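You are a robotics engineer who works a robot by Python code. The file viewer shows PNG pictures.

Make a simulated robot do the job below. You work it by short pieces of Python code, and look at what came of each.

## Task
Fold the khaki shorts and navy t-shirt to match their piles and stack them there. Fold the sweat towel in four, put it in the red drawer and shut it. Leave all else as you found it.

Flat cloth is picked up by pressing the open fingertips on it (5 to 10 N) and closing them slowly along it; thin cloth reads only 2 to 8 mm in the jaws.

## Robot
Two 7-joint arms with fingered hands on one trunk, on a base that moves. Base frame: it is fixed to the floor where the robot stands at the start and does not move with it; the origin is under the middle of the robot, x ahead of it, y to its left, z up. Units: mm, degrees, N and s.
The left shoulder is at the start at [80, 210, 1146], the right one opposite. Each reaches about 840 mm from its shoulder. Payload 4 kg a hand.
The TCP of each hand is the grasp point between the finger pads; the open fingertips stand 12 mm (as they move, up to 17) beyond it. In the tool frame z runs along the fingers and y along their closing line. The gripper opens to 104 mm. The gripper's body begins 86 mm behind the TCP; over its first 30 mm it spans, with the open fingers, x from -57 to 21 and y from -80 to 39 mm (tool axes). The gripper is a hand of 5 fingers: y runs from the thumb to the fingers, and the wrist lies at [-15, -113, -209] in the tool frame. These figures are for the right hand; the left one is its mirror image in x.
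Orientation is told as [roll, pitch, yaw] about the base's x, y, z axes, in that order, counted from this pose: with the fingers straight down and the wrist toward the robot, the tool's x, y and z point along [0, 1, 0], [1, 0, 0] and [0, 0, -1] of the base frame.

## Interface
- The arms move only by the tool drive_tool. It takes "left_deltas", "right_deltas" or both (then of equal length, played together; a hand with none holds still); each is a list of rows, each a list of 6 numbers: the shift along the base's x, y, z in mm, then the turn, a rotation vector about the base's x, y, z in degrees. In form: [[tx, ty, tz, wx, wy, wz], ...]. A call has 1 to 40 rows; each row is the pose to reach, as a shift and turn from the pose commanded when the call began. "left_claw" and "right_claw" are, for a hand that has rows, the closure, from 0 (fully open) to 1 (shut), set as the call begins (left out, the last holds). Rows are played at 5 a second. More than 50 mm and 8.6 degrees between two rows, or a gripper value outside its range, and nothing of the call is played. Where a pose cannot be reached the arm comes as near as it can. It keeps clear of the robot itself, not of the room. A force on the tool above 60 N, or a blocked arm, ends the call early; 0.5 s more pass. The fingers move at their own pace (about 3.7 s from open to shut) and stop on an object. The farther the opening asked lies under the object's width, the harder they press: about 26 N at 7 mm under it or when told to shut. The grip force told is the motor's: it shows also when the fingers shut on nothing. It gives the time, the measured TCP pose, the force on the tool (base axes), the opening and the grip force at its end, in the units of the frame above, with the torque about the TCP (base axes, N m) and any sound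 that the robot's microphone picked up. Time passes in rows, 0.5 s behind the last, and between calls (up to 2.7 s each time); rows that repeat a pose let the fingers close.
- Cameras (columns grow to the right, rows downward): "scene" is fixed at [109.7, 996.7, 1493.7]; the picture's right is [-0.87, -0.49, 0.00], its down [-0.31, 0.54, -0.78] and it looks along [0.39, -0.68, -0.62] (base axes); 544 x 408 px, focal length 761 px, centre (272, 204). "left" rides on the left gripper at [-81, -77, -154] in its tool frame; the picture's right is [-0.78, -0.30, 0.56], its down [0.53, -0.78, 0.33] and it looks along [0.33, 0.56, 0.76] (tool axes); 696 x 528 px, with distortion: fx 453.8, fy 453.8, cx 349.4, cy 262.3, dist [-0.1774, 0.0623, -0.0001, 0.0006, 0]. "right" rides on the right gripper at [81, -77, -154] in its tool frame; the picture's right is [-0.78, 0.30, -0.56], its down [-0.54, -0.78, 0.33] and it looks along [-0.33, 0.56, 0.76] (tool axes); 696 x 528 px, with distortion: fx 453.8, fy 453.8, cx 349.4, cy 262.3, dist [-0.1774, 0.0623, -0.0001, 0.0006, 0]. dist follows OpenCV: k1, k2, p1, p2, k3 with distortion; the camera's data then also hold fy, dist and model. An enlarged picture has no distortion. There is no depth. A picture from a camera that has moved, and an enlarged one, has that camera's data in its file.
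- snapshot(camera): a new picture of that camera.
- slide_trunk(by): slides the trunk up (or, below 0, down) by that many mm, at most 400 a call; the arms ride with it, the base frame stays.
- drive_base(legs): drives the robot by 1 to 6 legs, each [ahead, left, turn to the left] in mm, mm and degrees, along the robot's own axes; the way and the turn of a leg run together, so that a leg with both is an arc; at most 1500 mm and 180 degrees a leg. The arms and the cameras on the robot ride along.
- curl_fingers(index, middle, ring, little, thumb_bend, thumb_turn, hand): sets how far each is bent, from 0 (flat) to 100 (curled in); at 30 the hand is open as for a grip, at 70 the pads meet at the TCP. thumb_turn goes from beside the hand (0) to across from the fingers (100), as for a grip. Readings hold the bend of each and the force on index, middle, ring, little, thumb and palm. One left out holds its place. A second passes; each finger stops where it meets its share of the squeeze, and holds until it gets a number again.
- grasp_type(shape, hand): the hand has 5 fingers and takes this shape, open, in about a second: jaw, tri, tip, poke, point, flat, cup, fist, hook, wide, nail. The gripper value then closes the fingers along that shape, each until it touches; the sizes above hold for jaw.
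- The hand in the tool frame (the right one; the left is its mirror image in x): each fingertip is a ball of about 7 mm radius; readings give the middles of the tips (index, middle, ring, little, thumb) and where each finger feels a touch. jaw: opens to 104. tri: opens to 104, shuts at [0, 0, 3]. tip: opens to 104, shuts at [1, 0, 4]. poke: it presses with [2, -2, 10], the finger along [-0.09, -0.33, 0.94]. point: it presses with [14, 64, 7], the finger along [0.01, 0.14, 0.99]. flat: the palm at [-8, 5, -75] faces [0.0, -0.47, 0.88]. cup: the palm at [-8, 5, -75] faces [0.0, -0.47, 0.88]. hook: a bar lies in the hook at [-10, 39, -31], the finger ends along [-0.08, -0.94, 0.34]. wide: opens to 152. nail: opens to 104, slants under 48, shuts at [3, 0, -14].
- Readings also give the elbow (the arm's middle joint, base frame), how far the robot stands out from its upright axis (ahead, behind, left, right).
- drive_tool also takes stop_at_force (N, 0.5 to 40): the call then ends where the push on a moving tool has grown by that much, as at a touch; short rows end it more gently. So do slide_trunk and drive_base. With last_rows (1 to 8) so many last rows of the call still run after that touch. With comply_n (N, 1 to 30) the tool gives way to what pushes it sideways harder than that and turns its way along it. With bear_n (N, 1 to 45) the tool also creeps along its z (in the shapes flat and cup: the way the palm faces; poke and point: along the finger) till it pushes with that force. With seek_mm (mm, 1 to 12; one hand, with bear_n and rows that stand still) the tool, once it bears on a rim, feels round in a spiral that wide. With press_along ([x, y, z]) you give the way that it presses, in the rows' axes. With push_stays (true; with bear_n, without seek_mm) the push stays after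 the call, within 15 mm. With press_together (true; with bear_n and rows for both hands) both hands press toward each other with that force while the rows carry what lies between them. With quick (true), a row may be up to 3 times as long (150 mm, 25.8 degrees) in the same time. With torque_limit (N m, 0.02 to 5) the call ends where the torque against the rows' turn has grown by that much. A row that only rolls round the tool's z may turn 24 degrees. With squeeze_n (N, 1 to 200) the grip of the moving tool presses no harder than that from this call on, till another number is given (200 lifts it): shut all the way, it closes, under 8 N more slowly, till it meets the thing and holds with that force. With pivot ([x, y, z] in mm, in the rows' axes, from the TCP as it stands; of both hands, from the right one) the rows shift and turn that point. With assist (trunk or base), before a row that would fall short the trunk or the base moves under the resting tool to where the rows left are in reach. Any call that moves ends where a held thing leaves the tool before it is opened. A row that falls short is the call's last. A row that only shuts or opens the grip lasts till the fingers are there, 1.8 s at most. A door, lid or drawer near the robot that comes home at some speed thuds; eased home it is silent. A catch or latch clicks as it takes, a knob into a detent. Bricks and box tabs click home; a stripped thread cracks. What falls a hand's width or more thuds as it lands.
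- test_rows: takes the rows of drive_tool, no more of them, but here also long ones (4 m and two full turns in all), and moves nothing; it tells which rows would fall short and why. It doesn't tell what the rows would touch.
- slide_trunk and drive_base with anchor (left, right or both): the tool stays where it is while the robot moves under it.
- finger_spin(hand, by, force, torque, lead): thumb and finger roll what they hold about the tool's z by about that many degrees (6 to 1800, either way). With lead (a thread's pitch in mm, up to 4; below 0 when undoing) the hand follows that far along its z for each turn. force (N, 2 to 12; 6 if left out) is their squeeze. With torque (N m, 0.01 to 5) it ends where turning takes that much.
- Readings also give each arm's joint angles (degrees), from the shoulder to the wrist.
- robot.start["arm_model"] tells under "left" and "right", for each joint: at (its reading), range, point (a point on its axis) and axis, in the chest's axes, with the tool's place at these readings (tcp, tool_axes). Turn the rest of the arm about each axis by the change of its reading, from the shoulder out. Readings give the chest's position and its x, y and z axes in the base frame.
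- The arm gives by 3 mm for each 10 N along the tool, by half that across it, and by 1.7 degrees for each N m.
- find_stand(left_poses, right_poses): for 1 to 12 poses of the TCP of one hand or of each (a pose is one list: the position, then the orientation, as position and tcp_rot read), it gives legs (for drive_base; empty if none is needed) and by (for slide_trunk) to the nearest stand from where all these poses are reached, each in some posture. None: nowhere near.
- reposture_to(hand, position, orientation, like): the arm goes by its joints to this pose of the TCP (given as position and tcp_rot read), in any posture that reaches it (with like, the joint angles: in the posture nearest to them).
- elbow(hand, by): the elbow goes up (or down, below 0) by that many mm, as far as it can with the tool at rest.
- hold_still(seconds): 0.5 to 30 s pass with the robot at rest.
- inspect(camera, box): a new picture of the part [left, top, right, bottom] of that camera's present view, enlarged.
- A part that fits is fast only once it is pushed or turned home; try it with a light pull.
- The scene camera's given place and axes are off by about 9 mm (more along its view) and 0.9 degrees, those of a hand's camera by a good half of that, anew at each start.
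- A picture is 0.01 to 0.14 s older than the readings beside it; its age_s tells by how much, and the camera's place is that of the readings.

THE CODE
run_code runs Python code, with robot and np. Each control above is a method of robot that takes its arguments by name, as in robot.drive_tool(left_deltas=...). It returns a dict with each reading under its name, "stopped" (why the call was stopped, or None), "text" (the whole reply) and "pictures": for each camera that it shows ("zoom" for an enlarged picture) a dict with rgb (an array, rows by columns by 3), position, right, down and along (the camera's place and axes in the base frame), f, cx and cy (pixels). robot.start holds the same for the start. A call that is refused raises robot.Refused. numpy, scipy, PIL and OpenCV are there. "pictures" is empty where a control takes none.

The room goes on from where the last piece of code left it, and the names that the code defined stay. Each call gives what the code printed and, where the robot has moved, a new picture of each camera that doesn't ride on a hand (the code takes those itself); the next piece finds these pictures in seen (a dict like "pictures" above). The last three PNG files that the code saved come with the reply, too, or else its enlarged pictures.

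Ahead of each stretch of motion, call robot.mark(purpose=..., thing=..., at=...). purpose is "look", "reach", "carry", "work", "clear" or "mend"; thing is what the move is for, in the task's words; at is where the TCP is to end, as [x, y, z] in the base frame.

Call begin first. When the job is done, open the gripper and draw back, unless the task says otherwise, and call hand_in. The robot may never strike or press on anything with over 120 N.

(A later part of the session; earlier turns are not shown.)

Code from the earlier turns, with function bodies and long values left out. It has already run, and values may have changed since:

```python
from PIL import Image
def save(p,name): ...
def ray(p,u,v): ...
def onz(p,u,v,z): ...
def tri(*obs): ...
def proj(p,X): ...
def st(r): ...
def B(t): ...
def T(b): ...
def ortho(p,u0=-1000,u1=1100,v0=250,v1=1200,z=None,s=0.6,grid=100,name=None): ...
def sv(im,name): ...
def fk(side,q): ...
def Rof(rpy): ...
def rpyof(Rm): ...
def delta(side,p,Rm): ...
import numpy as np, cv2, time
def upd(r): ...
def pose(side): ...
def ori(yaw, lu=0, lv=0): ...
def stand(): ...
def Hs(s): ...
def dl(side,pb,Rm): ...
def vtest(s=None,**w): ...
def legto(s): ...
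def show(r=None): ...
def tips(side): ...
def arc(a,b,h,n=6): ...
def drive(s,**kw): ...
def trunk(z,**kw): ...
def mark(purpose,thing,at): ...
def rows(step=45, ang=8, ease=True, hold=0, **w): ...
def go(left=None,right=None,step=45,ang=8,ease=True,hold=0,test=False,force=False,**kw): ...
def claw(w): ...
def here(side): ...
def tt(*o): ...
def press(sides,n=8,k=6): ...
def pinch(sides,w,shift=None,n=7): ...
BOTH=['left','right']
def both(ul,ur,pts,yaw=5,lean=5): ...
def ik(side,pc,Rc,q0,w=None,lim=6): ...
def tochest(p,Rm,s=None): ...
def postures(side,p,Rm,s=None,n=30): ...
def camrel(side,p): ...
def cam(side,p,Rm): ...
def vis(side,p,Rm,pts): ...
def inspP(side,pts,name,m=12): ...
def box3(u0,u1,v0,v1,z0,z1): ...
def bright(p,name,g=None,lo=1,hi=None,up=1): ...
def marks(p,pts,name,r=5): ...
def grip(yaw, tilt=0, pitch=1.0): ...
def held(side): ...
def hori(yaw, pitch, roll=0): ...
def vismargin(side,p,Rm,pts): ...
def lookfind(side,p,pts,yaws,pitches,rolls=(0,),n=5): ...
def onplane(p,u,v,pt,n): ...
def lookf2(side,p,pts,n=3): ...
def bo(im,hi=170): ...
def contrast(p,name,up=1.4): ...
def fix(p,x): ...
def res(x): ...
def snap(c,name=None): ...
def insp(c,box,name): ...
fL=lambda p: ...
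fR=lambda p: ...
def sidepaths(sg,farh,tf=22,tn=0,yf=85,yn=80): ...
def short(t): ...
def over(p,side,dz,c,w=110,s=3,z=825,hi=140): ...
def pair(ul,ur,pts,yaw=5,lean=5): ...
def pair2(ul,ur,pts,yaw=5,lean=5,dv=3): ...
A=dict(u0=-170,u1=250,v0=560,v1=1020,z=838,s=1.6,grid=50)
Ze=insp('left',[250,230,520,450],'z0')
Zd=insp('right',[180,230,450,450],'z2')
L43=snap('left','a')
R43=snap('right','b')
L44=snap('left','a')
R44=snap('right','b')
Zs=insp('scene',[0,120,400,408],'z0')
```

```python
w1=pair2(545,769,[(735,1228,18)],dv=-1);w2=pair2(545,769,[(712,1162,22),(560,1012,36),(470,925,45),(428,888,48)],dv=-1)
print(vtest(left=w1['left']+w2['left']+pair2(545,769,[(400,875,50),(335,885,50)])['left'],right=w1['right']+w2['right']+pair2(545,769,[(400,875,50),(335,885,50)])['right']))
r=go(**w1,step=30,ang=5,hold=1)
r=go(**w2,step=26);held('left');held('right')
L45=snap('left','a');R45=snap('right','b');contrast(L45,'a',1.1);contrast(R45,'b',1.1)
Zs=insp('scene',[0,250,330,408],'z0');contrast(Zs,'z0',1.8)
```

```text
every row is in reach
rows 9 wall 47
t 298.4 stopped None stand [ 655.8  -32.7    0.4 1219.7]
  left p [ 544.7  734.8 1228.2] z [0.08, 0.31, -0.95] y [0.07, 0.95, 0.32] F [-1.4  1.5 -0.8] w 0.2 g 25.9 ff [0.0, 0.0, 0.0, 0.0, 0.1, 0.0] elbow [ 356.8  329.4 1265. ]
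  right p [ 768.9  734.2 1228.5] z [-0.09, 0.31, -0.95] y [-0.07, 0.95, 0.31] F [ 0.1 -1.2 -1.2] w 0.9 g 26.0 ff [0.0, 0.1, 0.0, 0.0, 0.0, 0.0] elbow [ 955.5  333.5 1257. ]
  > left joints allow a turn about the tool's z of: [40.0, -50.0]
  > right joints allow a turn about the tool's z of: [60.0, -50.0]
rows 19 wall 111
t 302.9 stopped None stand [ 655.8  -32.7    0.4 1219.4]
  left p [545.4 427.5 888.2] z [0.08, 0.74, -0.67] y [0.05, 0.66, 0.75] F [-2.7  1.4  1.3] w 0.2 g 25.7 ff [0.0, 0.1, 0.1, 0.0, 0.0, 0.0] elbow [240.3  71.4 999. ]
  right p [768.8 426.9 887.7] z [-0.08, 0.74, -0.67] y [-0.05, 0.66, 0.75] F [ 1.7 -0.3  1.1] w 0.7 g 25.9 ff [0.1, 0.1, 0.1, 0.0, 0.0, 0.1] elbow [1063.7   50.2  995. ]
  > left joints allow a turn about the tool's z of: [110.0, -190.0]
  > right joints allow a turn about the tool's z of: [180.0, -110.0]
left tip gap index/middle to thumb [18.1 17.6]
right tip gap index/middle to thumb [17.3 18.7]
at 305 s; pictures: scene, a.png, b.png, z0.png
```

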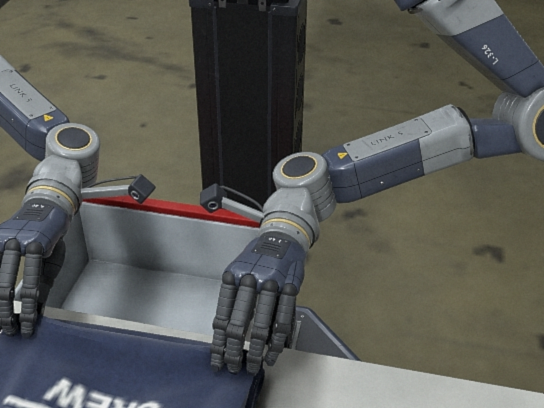

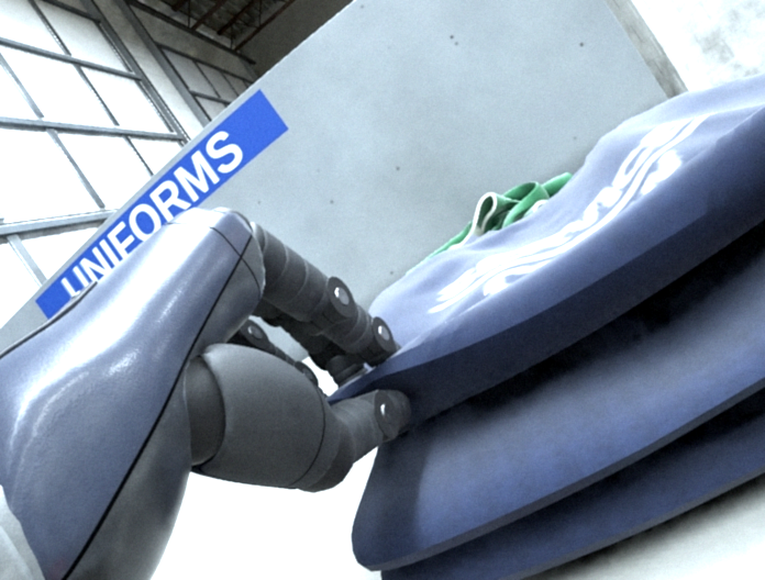

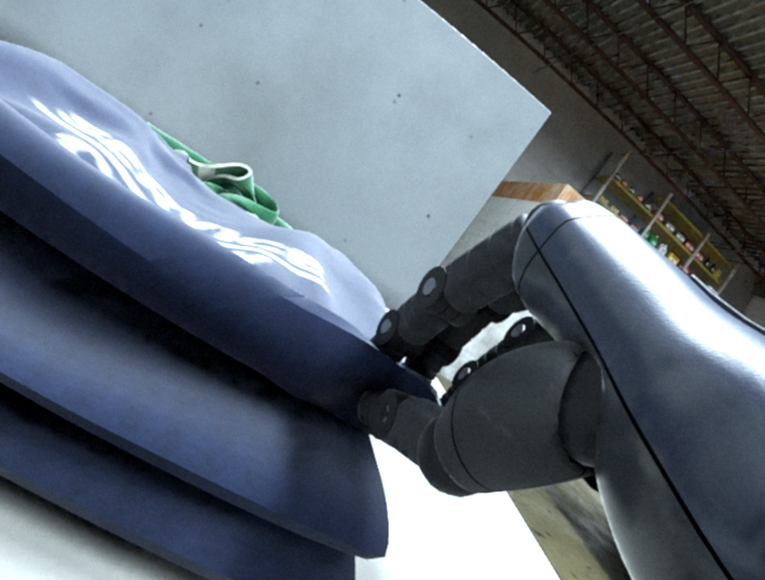

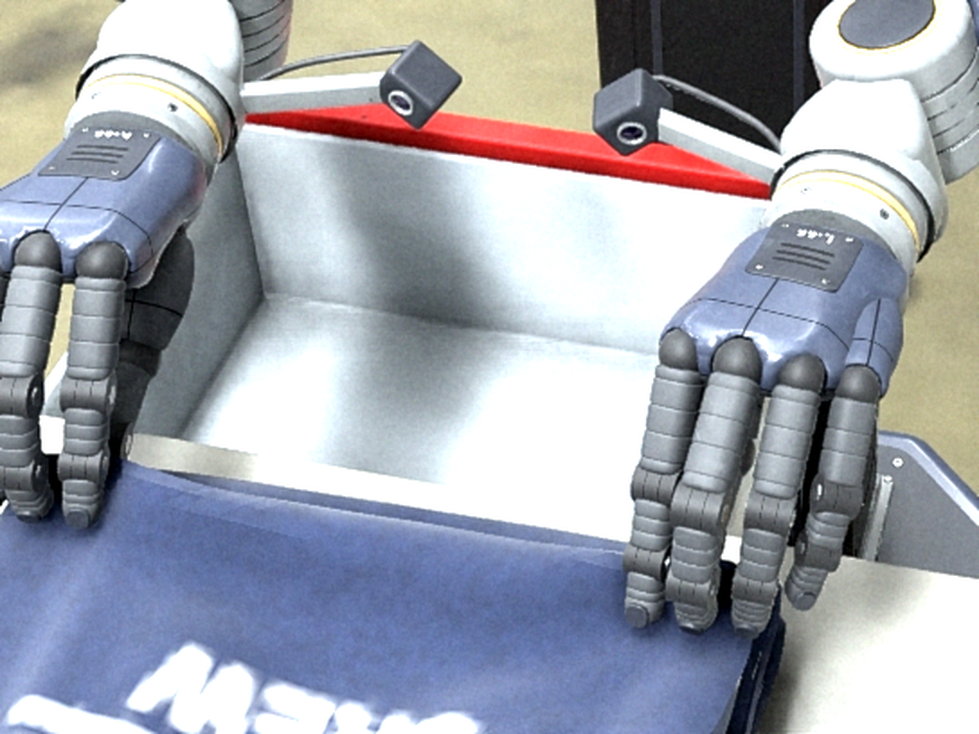

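```python
k=1/1.1
for z_ in [842,848]:
    print(z_,'pile near-left',T(onz(L45,356*k,558*k,z_)),'mid',T(onz(L45,600*k,478*k,z_)),'near-right',T(onz(R45,387*k,553*k,z_)),'mid',T(onz(R45,150*k,450*k,z_)))
print('S',tt((L45,432*k,312*k),(R45,58*k,135*k)))
print('fold at left hand',onplane(L45,332*k,402*k,(0,410,0),(0,1,0)),'right',onplane(R45,440*k,402*k,(0,410,0),(0,1,0)))
print(tips('left')[[0,1,4]],tips('right')[[0,1,4]])
```

```text
842 pile near-left [506.8 402.4 842. ] mid [600.9 381.1 842. ] near-right [796.6 400.3 842. ] mid [706.5 390.3 842. ]
848 pile near-left [513.6 392.8 848. ] mid [601.6 372.8 848. ] near-right [790.4 391.  848. ] mid [706.1 381.7 848. ]
S (array([547.2, 601.3, 863.3]), [3.6, 3.6])
fold at left hand [535.3 410.  896.7] right [780.2 410.  897.8]
[[553.9 438.3 891.6]
 [535.8 437.6 892.9]
 [545.6 424.4 880.3]] [[759.2 436.  891.8]
 [777.5 438.7 892.6]
 [768.7 423.2 880.7]]
at 305 s; pictures: none, as the robot has not moved
```

```python
r=go(**pair2(541,765,[(403,873,50)],dv=-1),step=12)
mark('clear','navy t-shirt',[765,330,890])
r=go(**pair2(541,765,[(406,878,50),(390,880,50)],dv=-1),step=4.5,ease=False,left_claw=claw(30),right_claw=claw(30))
r=go(**pair2(541,765,[(335,886,50)],dv=-1),step=18)
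mark('reach','sweat towel',[600,930,900])
r=go(left=[([530,335,960],ori(-5,5,35)),([500,470,1110],ori(-10,0,0))],right=[([775,335,960],ori(5,-5,35)),([820,470,1110],ori(10,0,0))],left_claw=claw(55),right_claw=claw(55))
L46=snap('left','a');R46=snap('right','b');contrast(L46,'a',1.2);contrast(R46,'b',1.2)
A=dict(u0=470,u1=870,v0=330,v1=790,z=865,s=1.7,grid=50)
sv(bo(np.hstack([ortho(p,**A) for p in(L46,R46)]),170),'o1')
```

```text
4 rows: left hand would fall short: row 4 (row 4: joint 3 at its end (1 is at the shoulder); short by 6.0 mm and 0.0 degrees; another posture of the arm reaches the last pose; with assist the robot looks for a place from which the rows are in reach) | right hand would fall short: row 3, 4 (row 3: joint 3 at its end (1 is at the shoulder); short by 6.0 mm and 0.0 degrees; another posture of the arm reaches the last pose; with assist the robot looks for a place from which the rows are in reach)
Traceback (most recent call last):
  File "code99", line 1, in <module>
    r=go(**pair2(541,765,[(403,873,50)],dv=-1),step=12)
RuntimeError: not in reach
at 308 s; pictures: scene
```

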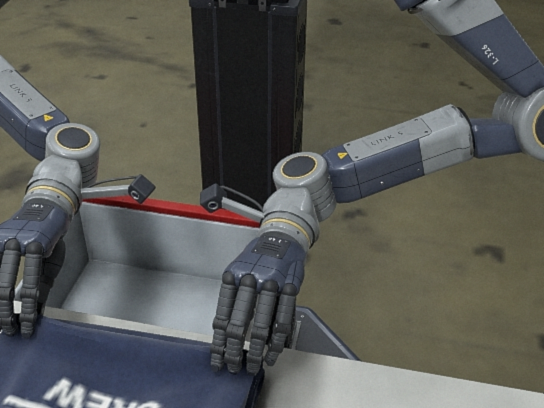

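```python
mark('carry','navy t-shirt',[765,403,875])
s=stand();drive((s[0]-4,s[1]-25,s[2],s[3]))
pl,pr=here('left'),here('right')
mark('clear','navy t-shirt',[765,330,885])
r=go(left=[(pl+[0,3,-9],None)],right=[(pr+[0,3,-9],None)],step=5,ease=False,hold=4,left_claw=claw(28),right_claw=claw(28))
s=stand();drive((s[0],s[1]-70,s[2],s[3]))
mark('reach','sweat towel',[600,930,900])
r=go(left=[([530,340,960],ori(-5,5,35)),([500,460,1110],ori(-10,0,0))],right=[([775,340,960],ori(5,-5,35)),([820,460,1110],ori(10,0,0))],left_claw=claw(55),right_claw=claw(55))
L46=snap('left','a');R46=snap('right','b');contrast(L46,'a',1.2);contrast(R46,'b',1.2)
A=dict(u0=470,u1=870,v0=330,v1=790,z=865,s=1.7,grid=50)
sv(bo(np.hstack([ortho(p,**A) for p in(L46,R46)]),170),'o1')
```

```text
t 309.6 stopped None stand [ 649.7  -57.4    0.6 1219.4]
  left p [541.2 403.  888.1] z [0.08, 0.74, -0.67] y [0.06, 0.67, 0.74] F [-2.1 -0.4 -0.5] w 0.0 g 26.4 ff [0.0, 0.0, 0.1, 0.1, 0.0, 0.1] elbow [ 236.    47.6 1000. ]
  right p [764.5 402.  887.9] z [-0.08, 0.74, -0.67] y [-0.05, 0.66, 0.75] F [-0.7 -0.4 -1. ] w 0.7 g 25.8 ff [0.0, 0.0, 0.1, 0.1, 0.0, 0.0] elbow [1059.4   26.4  995. ]
rows 6 wall 46
t 311.6 stopped None stand [ 649.7  -57.4    0.6 1219.3]
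  left p [541.2 405.8 880.4] z [0.08, 0.74, -0.67] y [0.05, 0.66, 0.75] F [-3.3 -2.3  3.8] w 26.7 g 0.1 ff [0.0, 0.0, 0.1, 0.1, 3.1, 0.1] elbow [238.5  48.9 998. ]
  right p [764.6 405.2 878.4] z [-0.08, 0.74, -0.67] y [-0.05, 0.66, 0.75] F [ 1.9  0.  -0.4] w 24.6 g 2.9 ff [0.0, 0.0, 0.0, 0.0, 0.0, 0.0] elbow [1056.8   28.3  993. ]
  > left joints allow a turn about the tool's z of: [120.0, -190.0]
  > right joints allow a turn about the tool's z of: [180.0, -120.0]
t 313.3 stopped None stand [ 653.3 -128.2    0.4 1219.3]
  left p [540.3 335.4 878.9] z [0.08, 0.74, -0.67] y [0.05, 0.66, 0.75] F [-2.7 -1.9 -0.1] w 27.8 g 0.2 ff [0.0, 0.1, 0.0, 0.0, 0.0, 0.0] elbow [239.2 -22.6 998. ]
  right p [764.  334.8 878.5] z [-0.08, 0.74, -0.67] y [-0.06, 0.66, 0.75] F [ 1.1 -0.2  0. ] w 30.4 g 0.2 ff [0.0, 0.0, 0.0, 0.1, 0.1, 0.1] elbow [1056.8  -42.   993. ]
rows 8 wall 6
t 316.1 stopped None stand [ 653.2 -128.1    0.4 1219.6]
  left p [ 499.5  460.7 1109.6] z [0.0, -0.0, -1.0] y [0.17, 0.99, -0.0] F [ 0.   1.1 -0.9] w 53.8 g 0.0 ff [0.0, 0.0, 0.0, 0.0, 0.0, 0.0] elbow [ 249.7  181.6 1192. ]
  right p [ 819.7  460.4 1110. ] z [0.0, 0.0, -1.0] y [-0.17, 0.99, 0.0] F [-1.1 -1.3 -1.4] w 53.8 g 0.0 ff [0.1, 0.0, 0.1, 0.0, 0.1, 0.1] elbow [1062.7  174.2 1191. ]
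  > left joints allow a turn about the tool's z of: [110.0, -120.0]
  > right joints allow a turn about the tool's z of: [120.0, -110.0]
at 316 s; pictures: scene, a.png, b.png, o1.png
```

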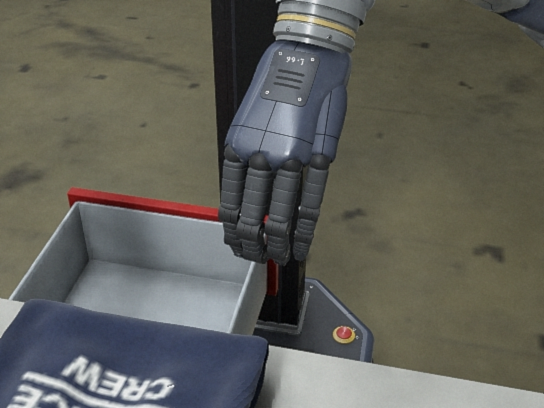

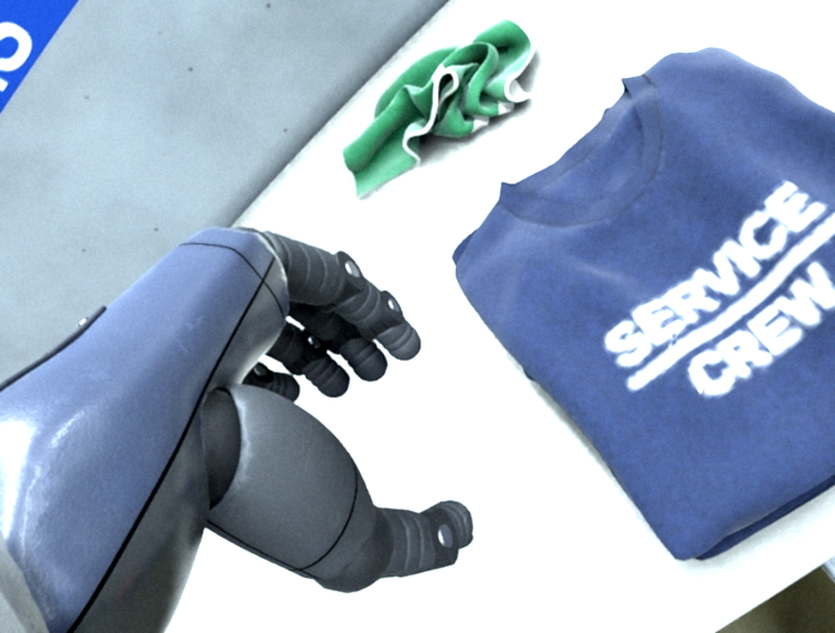

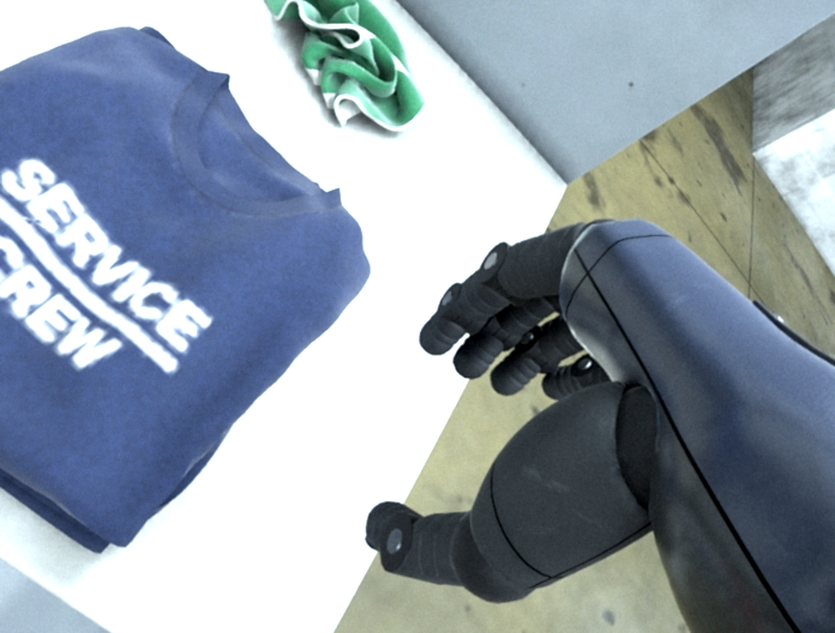

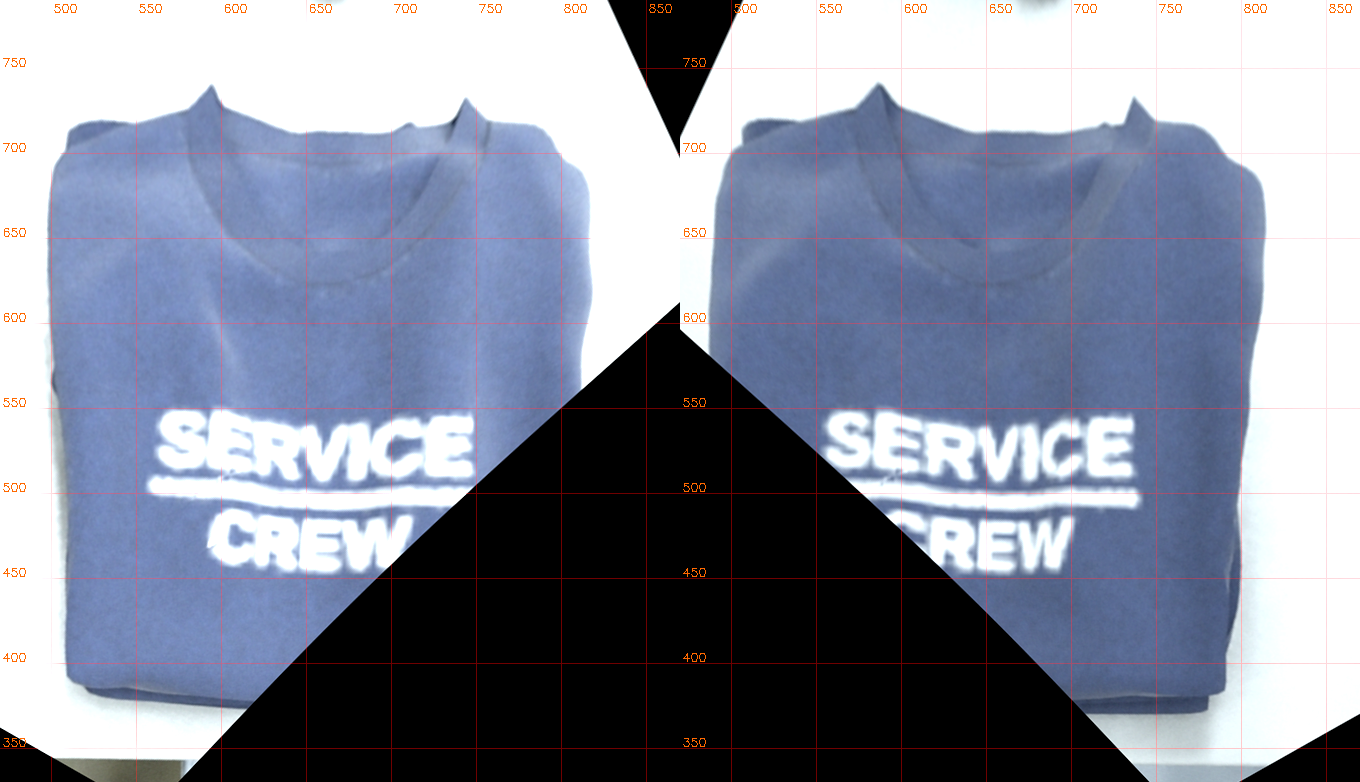

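```python
Za=insp('left',[275,5,460,175],'z0');Zb=insp('right',[205,0,370,125],'z1')
for p,n in((Za,'z0'),(Zb,'z1')):
    im=Image.fromarray(p['rgb']);im.resize((int(im.width*1.5),int(im.height*1.5)),Image.LANCZOS).save(n+'.png')
sv(np.hstack([ortho(p,420,820,800,1130,z=835,s=1.8,grid=50) for p in(Za,Zb)]),'o1')
```

```text
at 316 s; pictures: z0.png, z1.png, o1.png
```

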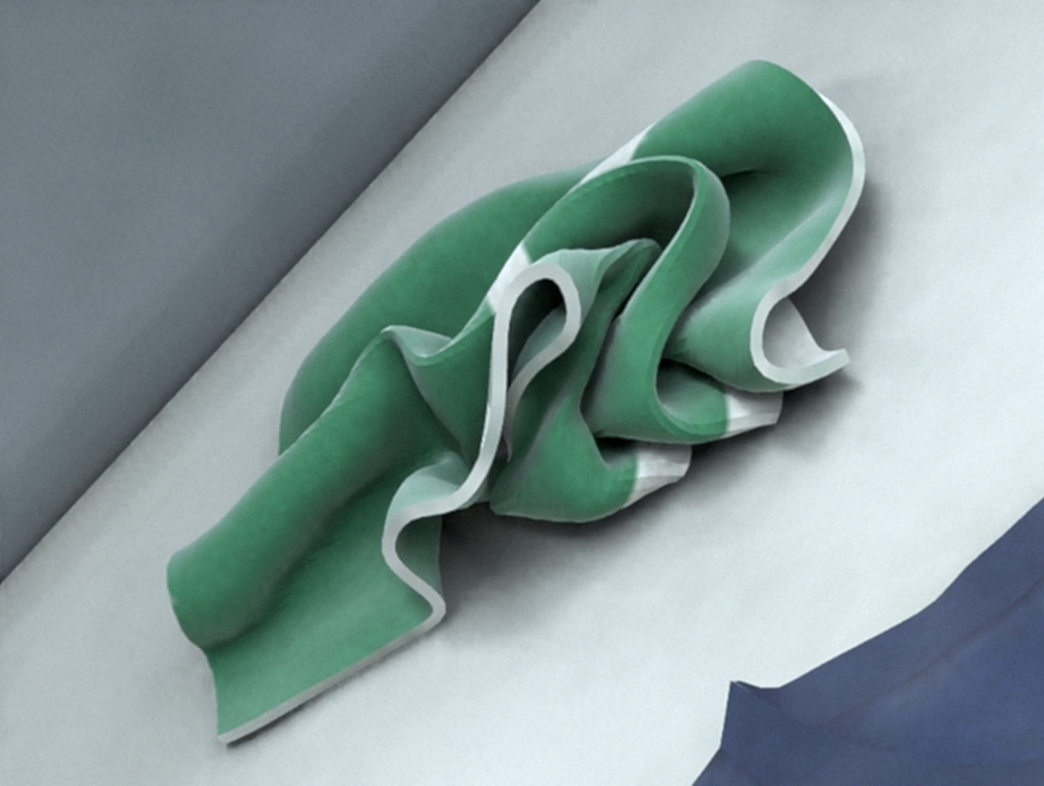

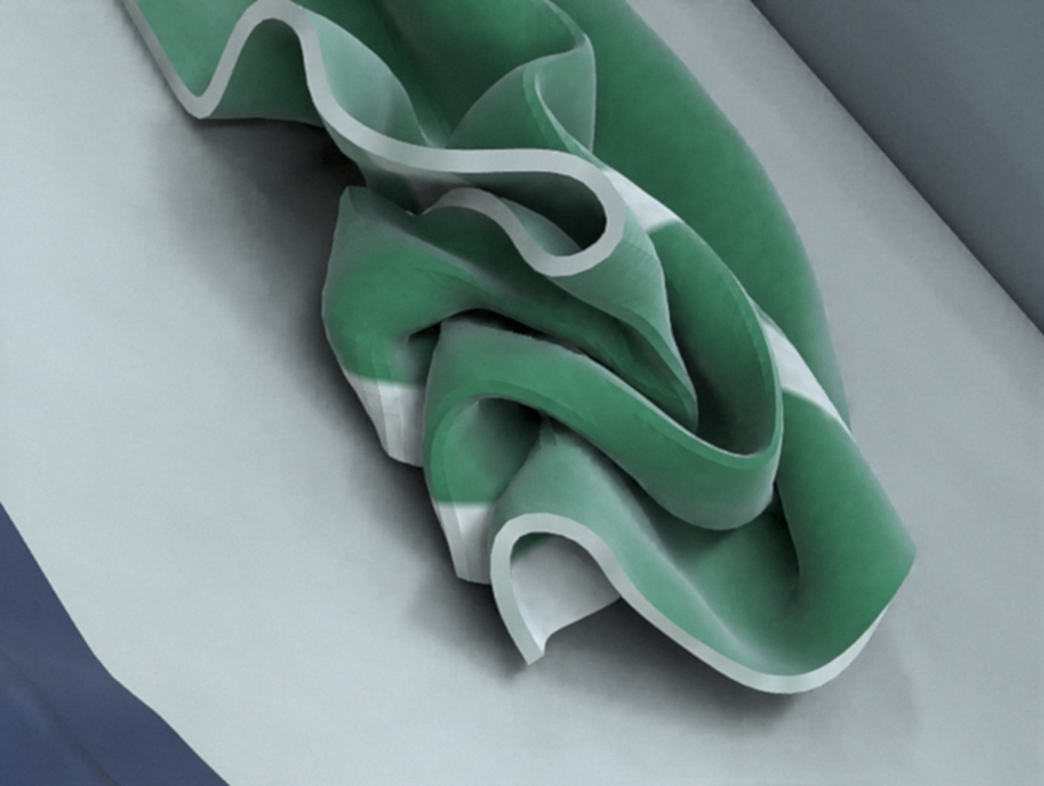

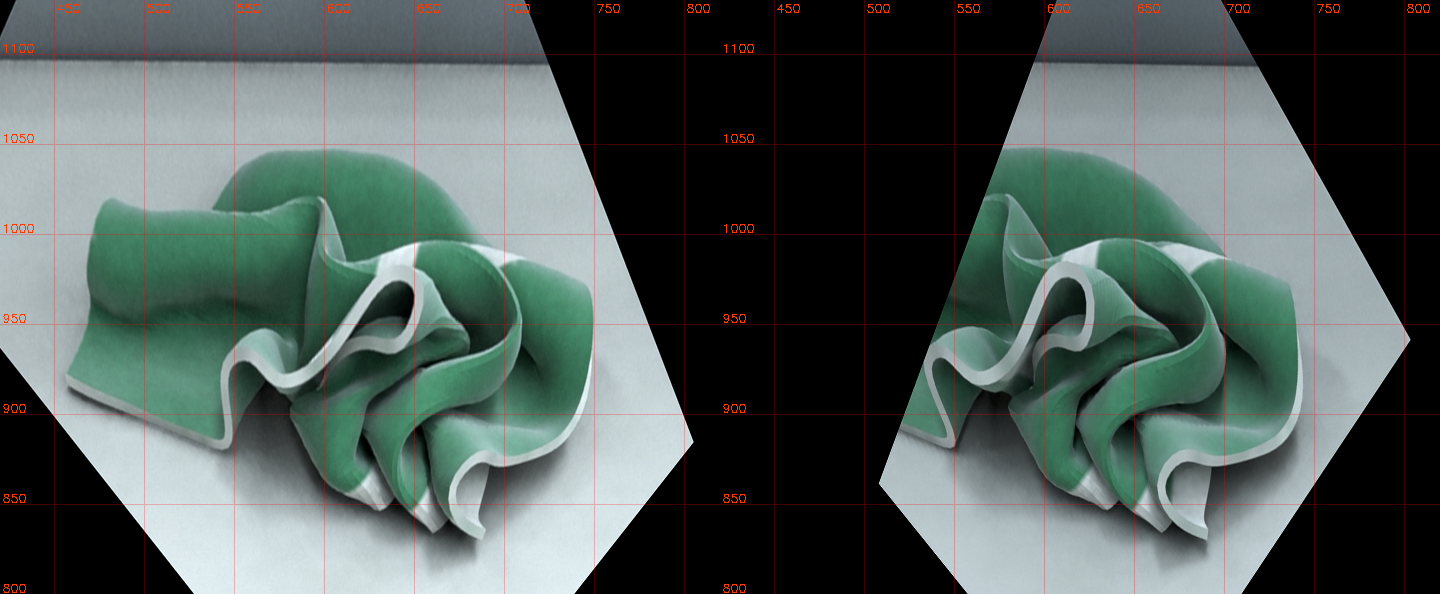

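```python
mark('reach','sweat towel',[480,922,838])
drive((230,250,0,1220))
OT=ori(-20,0,0);OT=grip(-20,0,7)
print(vtest(right=[([482,920,880],OT),([482,920,832],OT)]))
r=go(left=[([-20,650,1130],hori(-50,25))],right=[([478,915,880],OT)],right_claw=claw(36),left_claw=claw(60))
R47=snap('right','b');L47=snap('left','a')
sv(over(R47,'right',(0,0),(490,930),z=826,hi=220),'o1');print(tips('right'))
```

```text
t 319.5 stopped None stand [ 225.3  261.5    0.2 1219.6]
  left p [  81.9  849.  1109.9] z [-0.0, -0.0, -1.0] y [0.18, 0.98, -0.0] F [-1.3  1.7 -0.1] w 53.8 g 0.1 ff [0.0, 0.0, 0.1, 0.1, 0.0, 0.1] elbow [-170.7  572.2 1192. ]
  right p [ 402.4  847.1 1110.4] z [-0.0, 0.0, -1.0] y [-0.17, 0.99, 0.0] F [-0.4 -1.  -1. ] w 53.8 g 0.1 ff [0.0, 0.0, 0.0, 0.1, 0.1, 0.0] elbow [ 643.   560.4 1191. ]
every row is in reach
rows 7 wall 2
t 322.2 stopped None stand [ 225.   261.6    0.2 1219. ]
  left p [ -21.1  650.6 1129.7] z [0.33, 0.27, -0.9] y [0.69, 0.58, 0.43] F [-2.6  1.9 -0.7] w 59.6 g 0.2 ff [0.0, 0.1, 0.1, 0.1, 0.1, 0.0] elbow [-222.1  351.5 1039. ]
  right p [476.4 916.4 880.5] z [0.05, 0.11, -0.99] y [0.34, 0.93, 0.12] F [ 0.2 -0.8  1. ] w 34.3 g 0.1 ff [0.0, 0.0, 0.0, 0.0, 0.0, 0.0] elbow [ 619.7  536.2 1078. ]
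  > left joints allow a turn about the tool's z of: [130.0, -130.0]
  > right joints allow a turn about the tool's z of: [90.0, -110.0]
[[479.7 941.7 880. ]
 [495.5 936.4 879.4]
 [510.5 930.9 883.8]
 [525.1 926.4 895.8]
 [467.9 892.5 874.6]]
at 322 s; pictures: scene, b.png, a.png, o1.png
```

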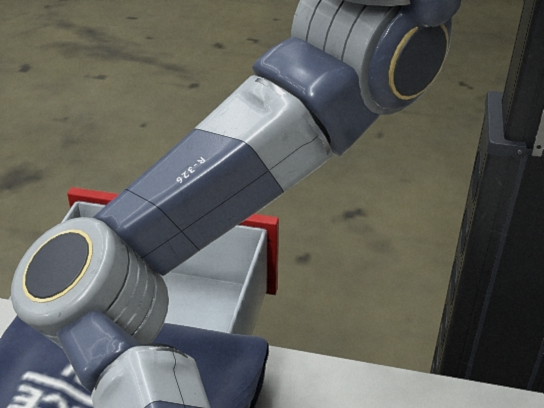

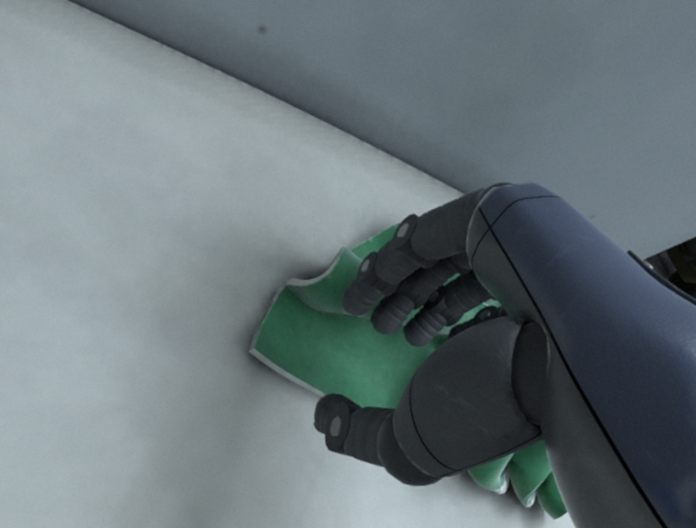

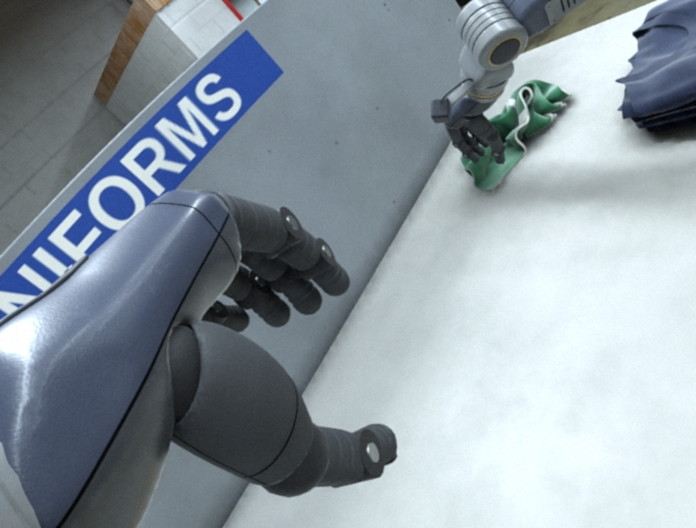

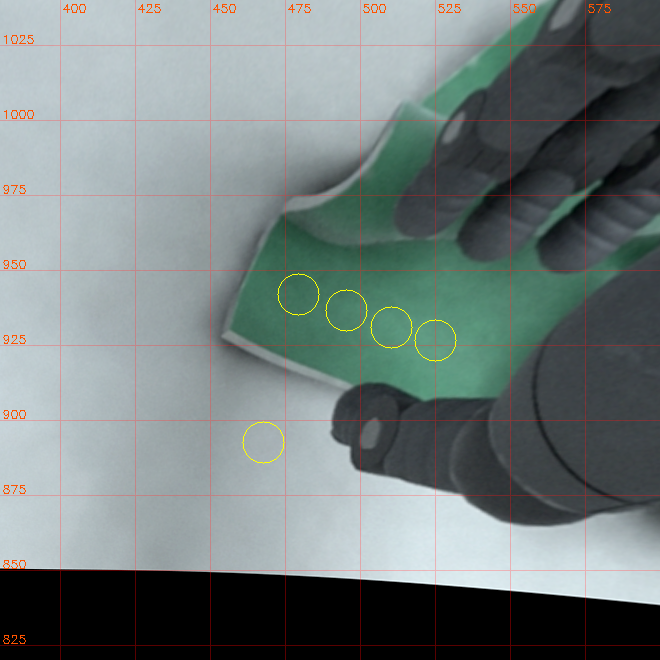

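```python
import inspect as _i
show()
p=snap('scene','s0')
p=snap('right','r0')
p=snap('left','l0')
```

```text
t 322.2 stopped None stand [ 225.   261.6    0.2 1219. ]
  left p [ -21.1  650.6 1129.7] z [0.33, 0.27, -0.9] y [0.69, 0.58, 0.43] F [-2.6  1.9 -0.7] w 59.6 g 0.2 ff [0.0, 0.1, 0.1, 0.1, 0.1, 0.0] elbow [-222.1  351.5 1039. ]
  right p [476.4 916.4 880.5] z [0.05, 0.11, -0.99] y [0.34, 0.93, 0.12] F [ 0.2 -0.8  1. ] w 34.3 g 0.1 ff [0.0, 0.0, 0.0, 0.0, 0.0, 0.0] elbow [ 619.7  536.2 1078. ]
at 322 s; pictures: s0.png, r0.png, l0.png
```

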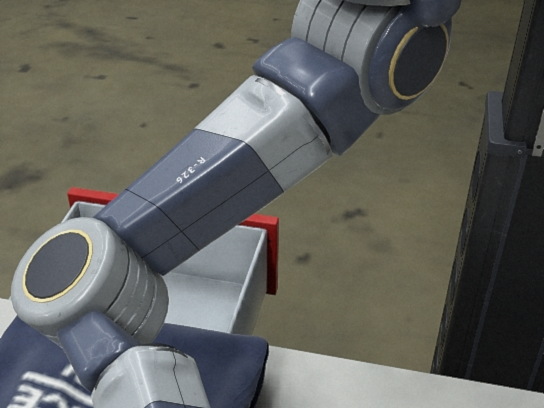

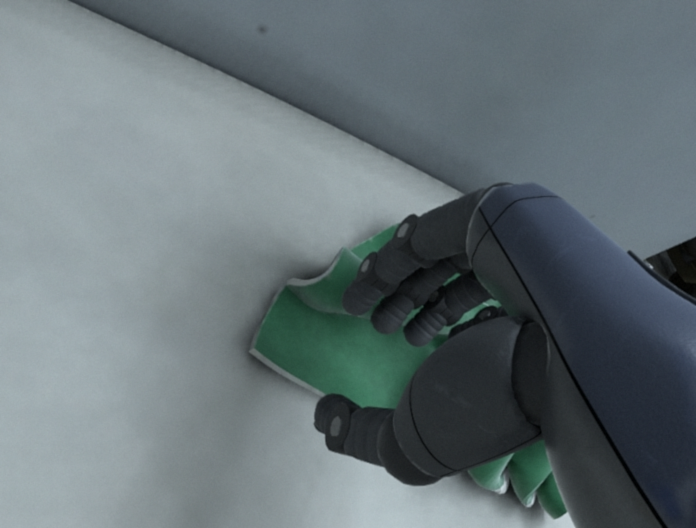

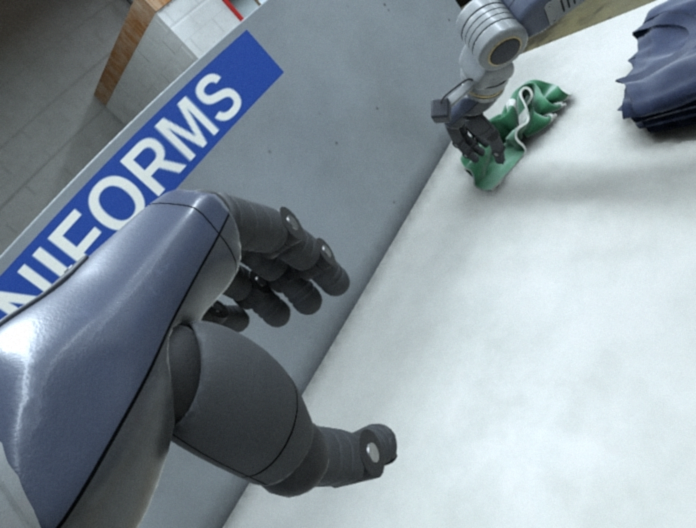

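```python
import dis
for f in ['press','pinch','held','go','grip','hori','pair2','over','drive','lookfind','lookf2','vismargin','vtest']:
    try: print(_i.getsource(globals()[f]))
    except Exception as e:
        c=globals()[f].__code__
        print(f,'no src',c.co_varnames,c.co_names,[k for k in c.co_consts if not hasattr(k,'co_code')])
pr=snap('right')
im=over(pr,'right',(3,10),(490,930),110,3.5,824,255)
print(type(im))
print(tips('right'))
```

```text
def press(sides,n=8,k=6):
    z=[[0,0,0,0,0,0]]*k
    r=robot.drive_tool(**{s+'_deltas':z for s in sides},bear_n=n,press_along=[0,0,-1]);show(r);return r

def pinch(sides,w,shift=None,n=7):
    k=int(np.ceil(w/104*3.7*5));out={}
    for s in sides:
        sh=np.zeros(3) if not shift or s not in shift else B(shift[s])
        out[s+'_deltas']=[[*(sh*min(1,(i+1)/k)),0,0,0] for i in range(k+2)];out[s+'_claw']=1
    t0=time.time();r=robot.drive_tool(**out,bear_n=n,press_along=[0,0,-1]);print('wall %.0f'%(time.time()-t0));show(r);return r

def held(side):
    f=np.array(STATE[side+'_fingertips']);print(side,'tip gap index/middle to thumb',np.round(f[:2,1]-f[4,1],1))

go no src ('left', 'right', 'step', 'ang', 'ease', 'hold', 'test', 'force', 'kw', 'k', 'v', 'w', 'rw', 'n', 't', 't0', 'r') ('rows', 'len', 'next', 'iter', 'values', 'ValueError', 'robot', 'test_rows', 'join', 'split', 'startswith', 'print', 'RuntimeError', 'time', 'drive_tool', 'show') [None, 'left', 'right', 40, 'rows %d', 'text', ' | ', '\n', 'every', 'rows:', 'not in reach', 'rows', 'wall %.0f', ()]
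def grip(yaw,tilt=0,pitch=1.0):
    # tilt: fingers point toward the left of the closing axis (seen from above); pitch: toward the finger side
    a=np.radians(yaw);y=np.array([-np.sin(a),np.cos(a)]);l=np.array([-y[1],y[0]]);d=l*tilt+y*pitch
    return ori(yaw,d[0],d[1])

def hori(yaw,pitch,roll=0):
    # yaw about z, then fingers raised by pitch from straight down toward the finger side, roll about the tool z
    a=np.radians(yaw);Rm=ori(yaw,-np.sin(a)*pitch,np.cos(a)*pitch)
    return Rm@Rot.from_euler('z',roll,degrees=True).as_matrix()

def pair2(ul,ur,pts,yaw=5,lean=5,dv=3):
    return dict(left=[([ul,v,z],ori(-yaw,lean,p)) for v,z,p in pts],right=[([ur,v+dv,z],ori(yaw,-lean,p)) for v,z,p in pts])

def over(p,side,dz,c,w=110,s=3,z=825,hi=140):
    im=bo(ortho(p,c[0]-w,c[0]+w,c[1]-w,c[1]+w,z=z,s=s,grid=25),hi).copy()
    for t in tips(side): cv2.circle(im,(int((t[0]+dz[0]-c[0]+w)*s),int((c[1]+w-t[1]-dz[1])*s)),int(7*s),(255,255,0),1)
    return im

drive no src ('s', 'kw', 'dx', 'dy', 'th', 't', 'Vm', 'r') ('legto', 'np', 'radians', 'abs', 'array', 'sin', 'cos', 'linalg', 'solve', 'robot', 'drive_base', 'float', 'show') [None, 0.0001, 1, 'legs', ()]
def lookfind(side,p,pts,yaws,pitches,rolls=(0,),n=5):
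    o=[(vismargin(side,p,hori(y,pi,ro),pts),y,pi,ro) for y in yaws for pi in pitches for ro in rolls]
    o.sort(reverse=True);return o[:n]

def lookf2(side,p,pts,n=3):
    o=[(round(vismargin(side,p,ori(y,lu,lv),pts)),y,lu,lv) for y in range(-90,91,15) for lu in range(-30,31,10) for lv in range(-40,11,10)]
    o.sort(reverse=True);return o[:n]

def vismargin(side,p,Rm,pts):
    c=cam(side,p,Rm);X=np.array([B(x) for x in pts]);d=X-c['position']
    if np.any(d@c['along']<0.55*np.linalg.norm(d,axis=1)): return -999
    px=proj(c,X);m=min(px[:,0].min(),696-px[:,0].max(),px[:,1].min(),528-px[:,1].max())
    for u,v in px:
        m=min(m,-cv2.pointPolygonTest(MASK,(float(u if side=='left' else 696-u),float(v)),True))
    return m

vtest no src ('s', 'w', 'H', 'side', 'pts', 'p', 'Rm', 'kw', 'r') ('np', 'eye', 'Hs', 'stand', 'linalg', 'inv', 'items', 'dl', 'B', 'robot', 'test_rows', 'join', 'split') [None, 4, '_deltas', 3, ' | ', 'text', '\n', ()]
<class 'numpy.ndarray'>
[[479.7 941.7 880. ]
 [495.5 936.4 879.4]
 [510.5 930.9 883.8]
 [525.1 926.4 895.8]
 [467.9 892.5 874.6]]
at 322 s; pictures: right.png
```

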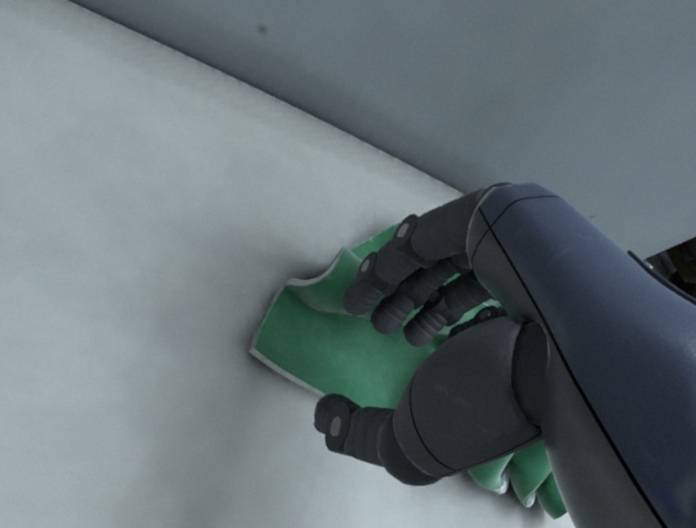

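```python
sv(im,'ov')
show()
```

```text
t 322.2 stopped None stand [ 225.   261.6    0.2 1219. ]
  left p [ -21.1  650.6 1129.7] z [0.33, 0.27, -0.9] y [0.69, 0.58, 0.43] F [-2.6  1.9 -0.7] w 59.6 g 0.2 ff [0.0, 0.1, 0.1, 0.1, 0.1, 0.0] elbow [-222.1  351.5 1039. ]
  right p [476.4 916.4 880.5] z [0.05, 0.11, -0.99] y [0.34, 0.93, 0.12] F [ 0.2 -0.8  1. ] w 34.3 g 0.1 ff [0.0, 0.0, 0.0, 0.0, 0.0, 0.0] elbow [ 619.7  536.2 1078. ]
at 322 s; pictures: ov.png
```

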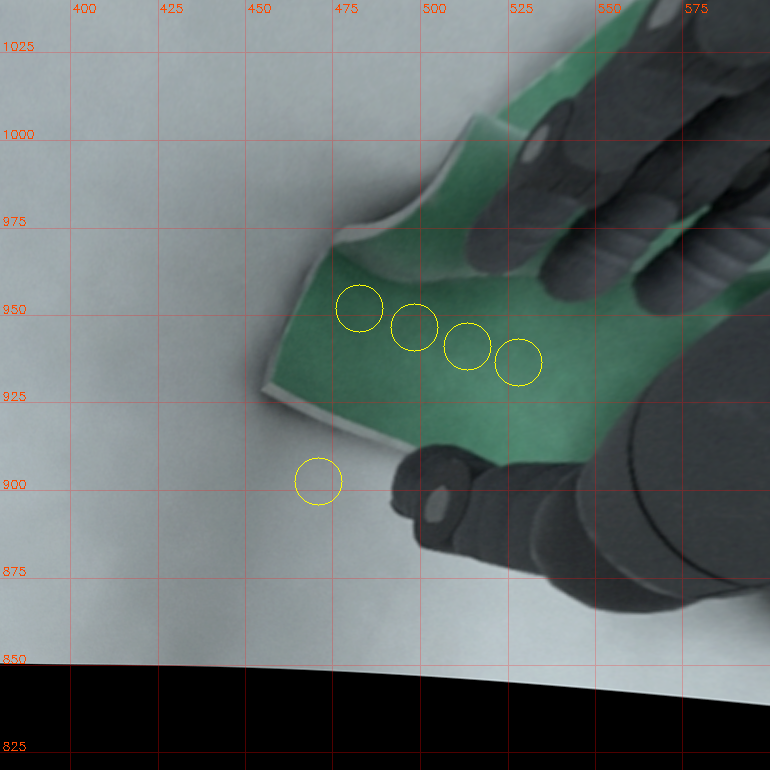

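```python
mark('reach','sweat towel corner',[479,926,836])
r=go(right=[([479,926,841],OT)],step=20)
press(['right'],8,6)
print(tips('right'))
pinch(['right'],35,shift={'right':[4,12,0]})
held('right')
p=snap('right','r0')
```

```text
rows 4 wall 2
t 323.4 stopped None stand [ 225.   261.6    0.2 1219. ]
  left p [ -21.2  650.6 1129.7] z [0.33, 0.27, -0.9] y [0.69, 0.58, 0.43] F [-2.6  1.9 -0.7] w 59.6 g 0.0 ff [0.0, 0.0, 0.1, 0.0, 0.1, 0.0] elbow [-222.1  351.5 1039. ]
  right p [479.1 926.3 841. ] z [0.04, 0.11, -0.99] y [0.34, 0.93, 0.12] F [ 0.8 -1.6  2. ] w 34.3 g 0.1 ff [0.1, 0.0, 0.0, 0.0, 0.0, 0.1] elbow [ 606.4  537.2 1064. ]
  > right joints allow a turn about the tool's z of: [80.0, -40.0]
t 324.8 stopped None stand [ 225.   261.6    0.2 1219.2]
  left p [ -21.5  650.  1129.9] z [0.33, 0.27, -0.9] y [0.69, 0.58, 0.43] F [-2.6  1.9 -0.7] w 59.6 g 0.1 ff [0.0, 0.0, 0.1, 0.0, 0.0, 0.0] elbow [-222.1  351.5 1039. ]
  right p [478.8 925.5 835.8] z [0.04, 0.11, -0.99] y [0.34, 0.93, 0.12] F [ 0.1 -2.1  7.4] w 35.6 g 0.1 ff [0.0, 0.1, 0.0, 0.0, 6.3, 0.1] elbow [ 604.9  535.6 1061. ]
  > right joints allow a turn about the tool's z of: [80.0, -40.0]
[[482.  950.9 835.3]
 [497.8 945.6 834.7]
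 [512.8 940.1 839. ]
 [527.5 935.5 851. ]
 [470.2 901.6 829.9]]
wall 9
t 327.1 stopped None stand [ 225.   261.6    0.2 1219.1]
  left p [ -21.3  650.1 1129.9] z [0.33, 0.27, -0.9] y [0.69, 0.58, 0.43] F [-1.9  1.4 -0.1] w 59.6 g 0.0 ff [0.0, 0.0, 0.0, 0.1, 0.1, 0.1] elbow [-221.8  352.4 1039. ]
  right p [483.  938.3 834.3] z [0.05, 0.11, -0.99] y [0.34, 0.93, 0.12] F [ 1.1 -3.   6.7] w 0.0 g 25.5 ff [0.0, 0.0, 0.0, 0.0, 0.0, 0.0] elbow [ 598.7  542.8 1064. ]
  > right joints allow a turn about the tool's z of: [70.0, -40.0]
right tip gap index/middle to thumb [4.1 2.4]
at 327 s; pictures: scene, r0.png
```

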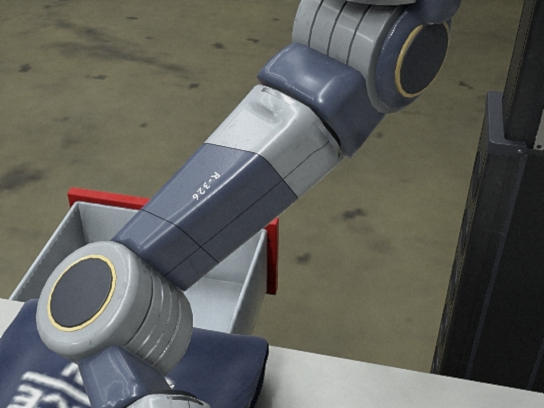

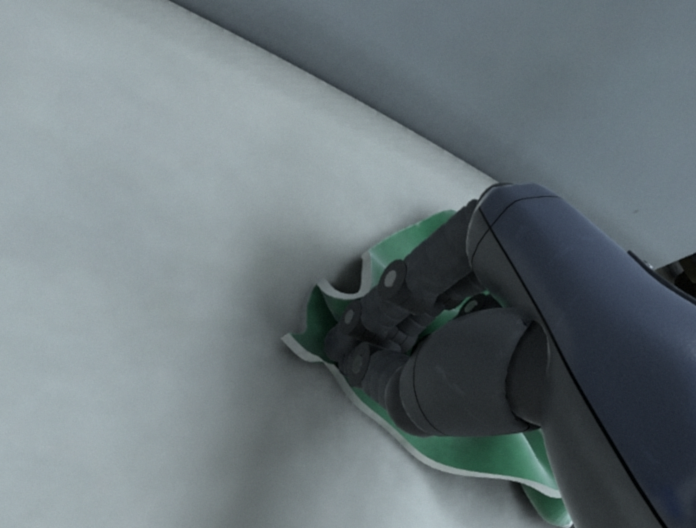

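```python
p=insp('right',[250,230,470,420],'rz')
p2=insp('left',[430,80,590,210],'lz')
print(tips('right'))
pr=snap('right')
sv(over(pr,'right',(0,0),(510,950),110,3.5,824,255),'ov')
```

```text
[[477.7 943.6 830.7]
 [493.1 936.  831.9]
 [508.9 928.6 833.4]
 [522.9 923.8 846. ]
 [483.5 936.8 833. ]]
at 327 s; pictures: lz.png, right.png, ov.png
```

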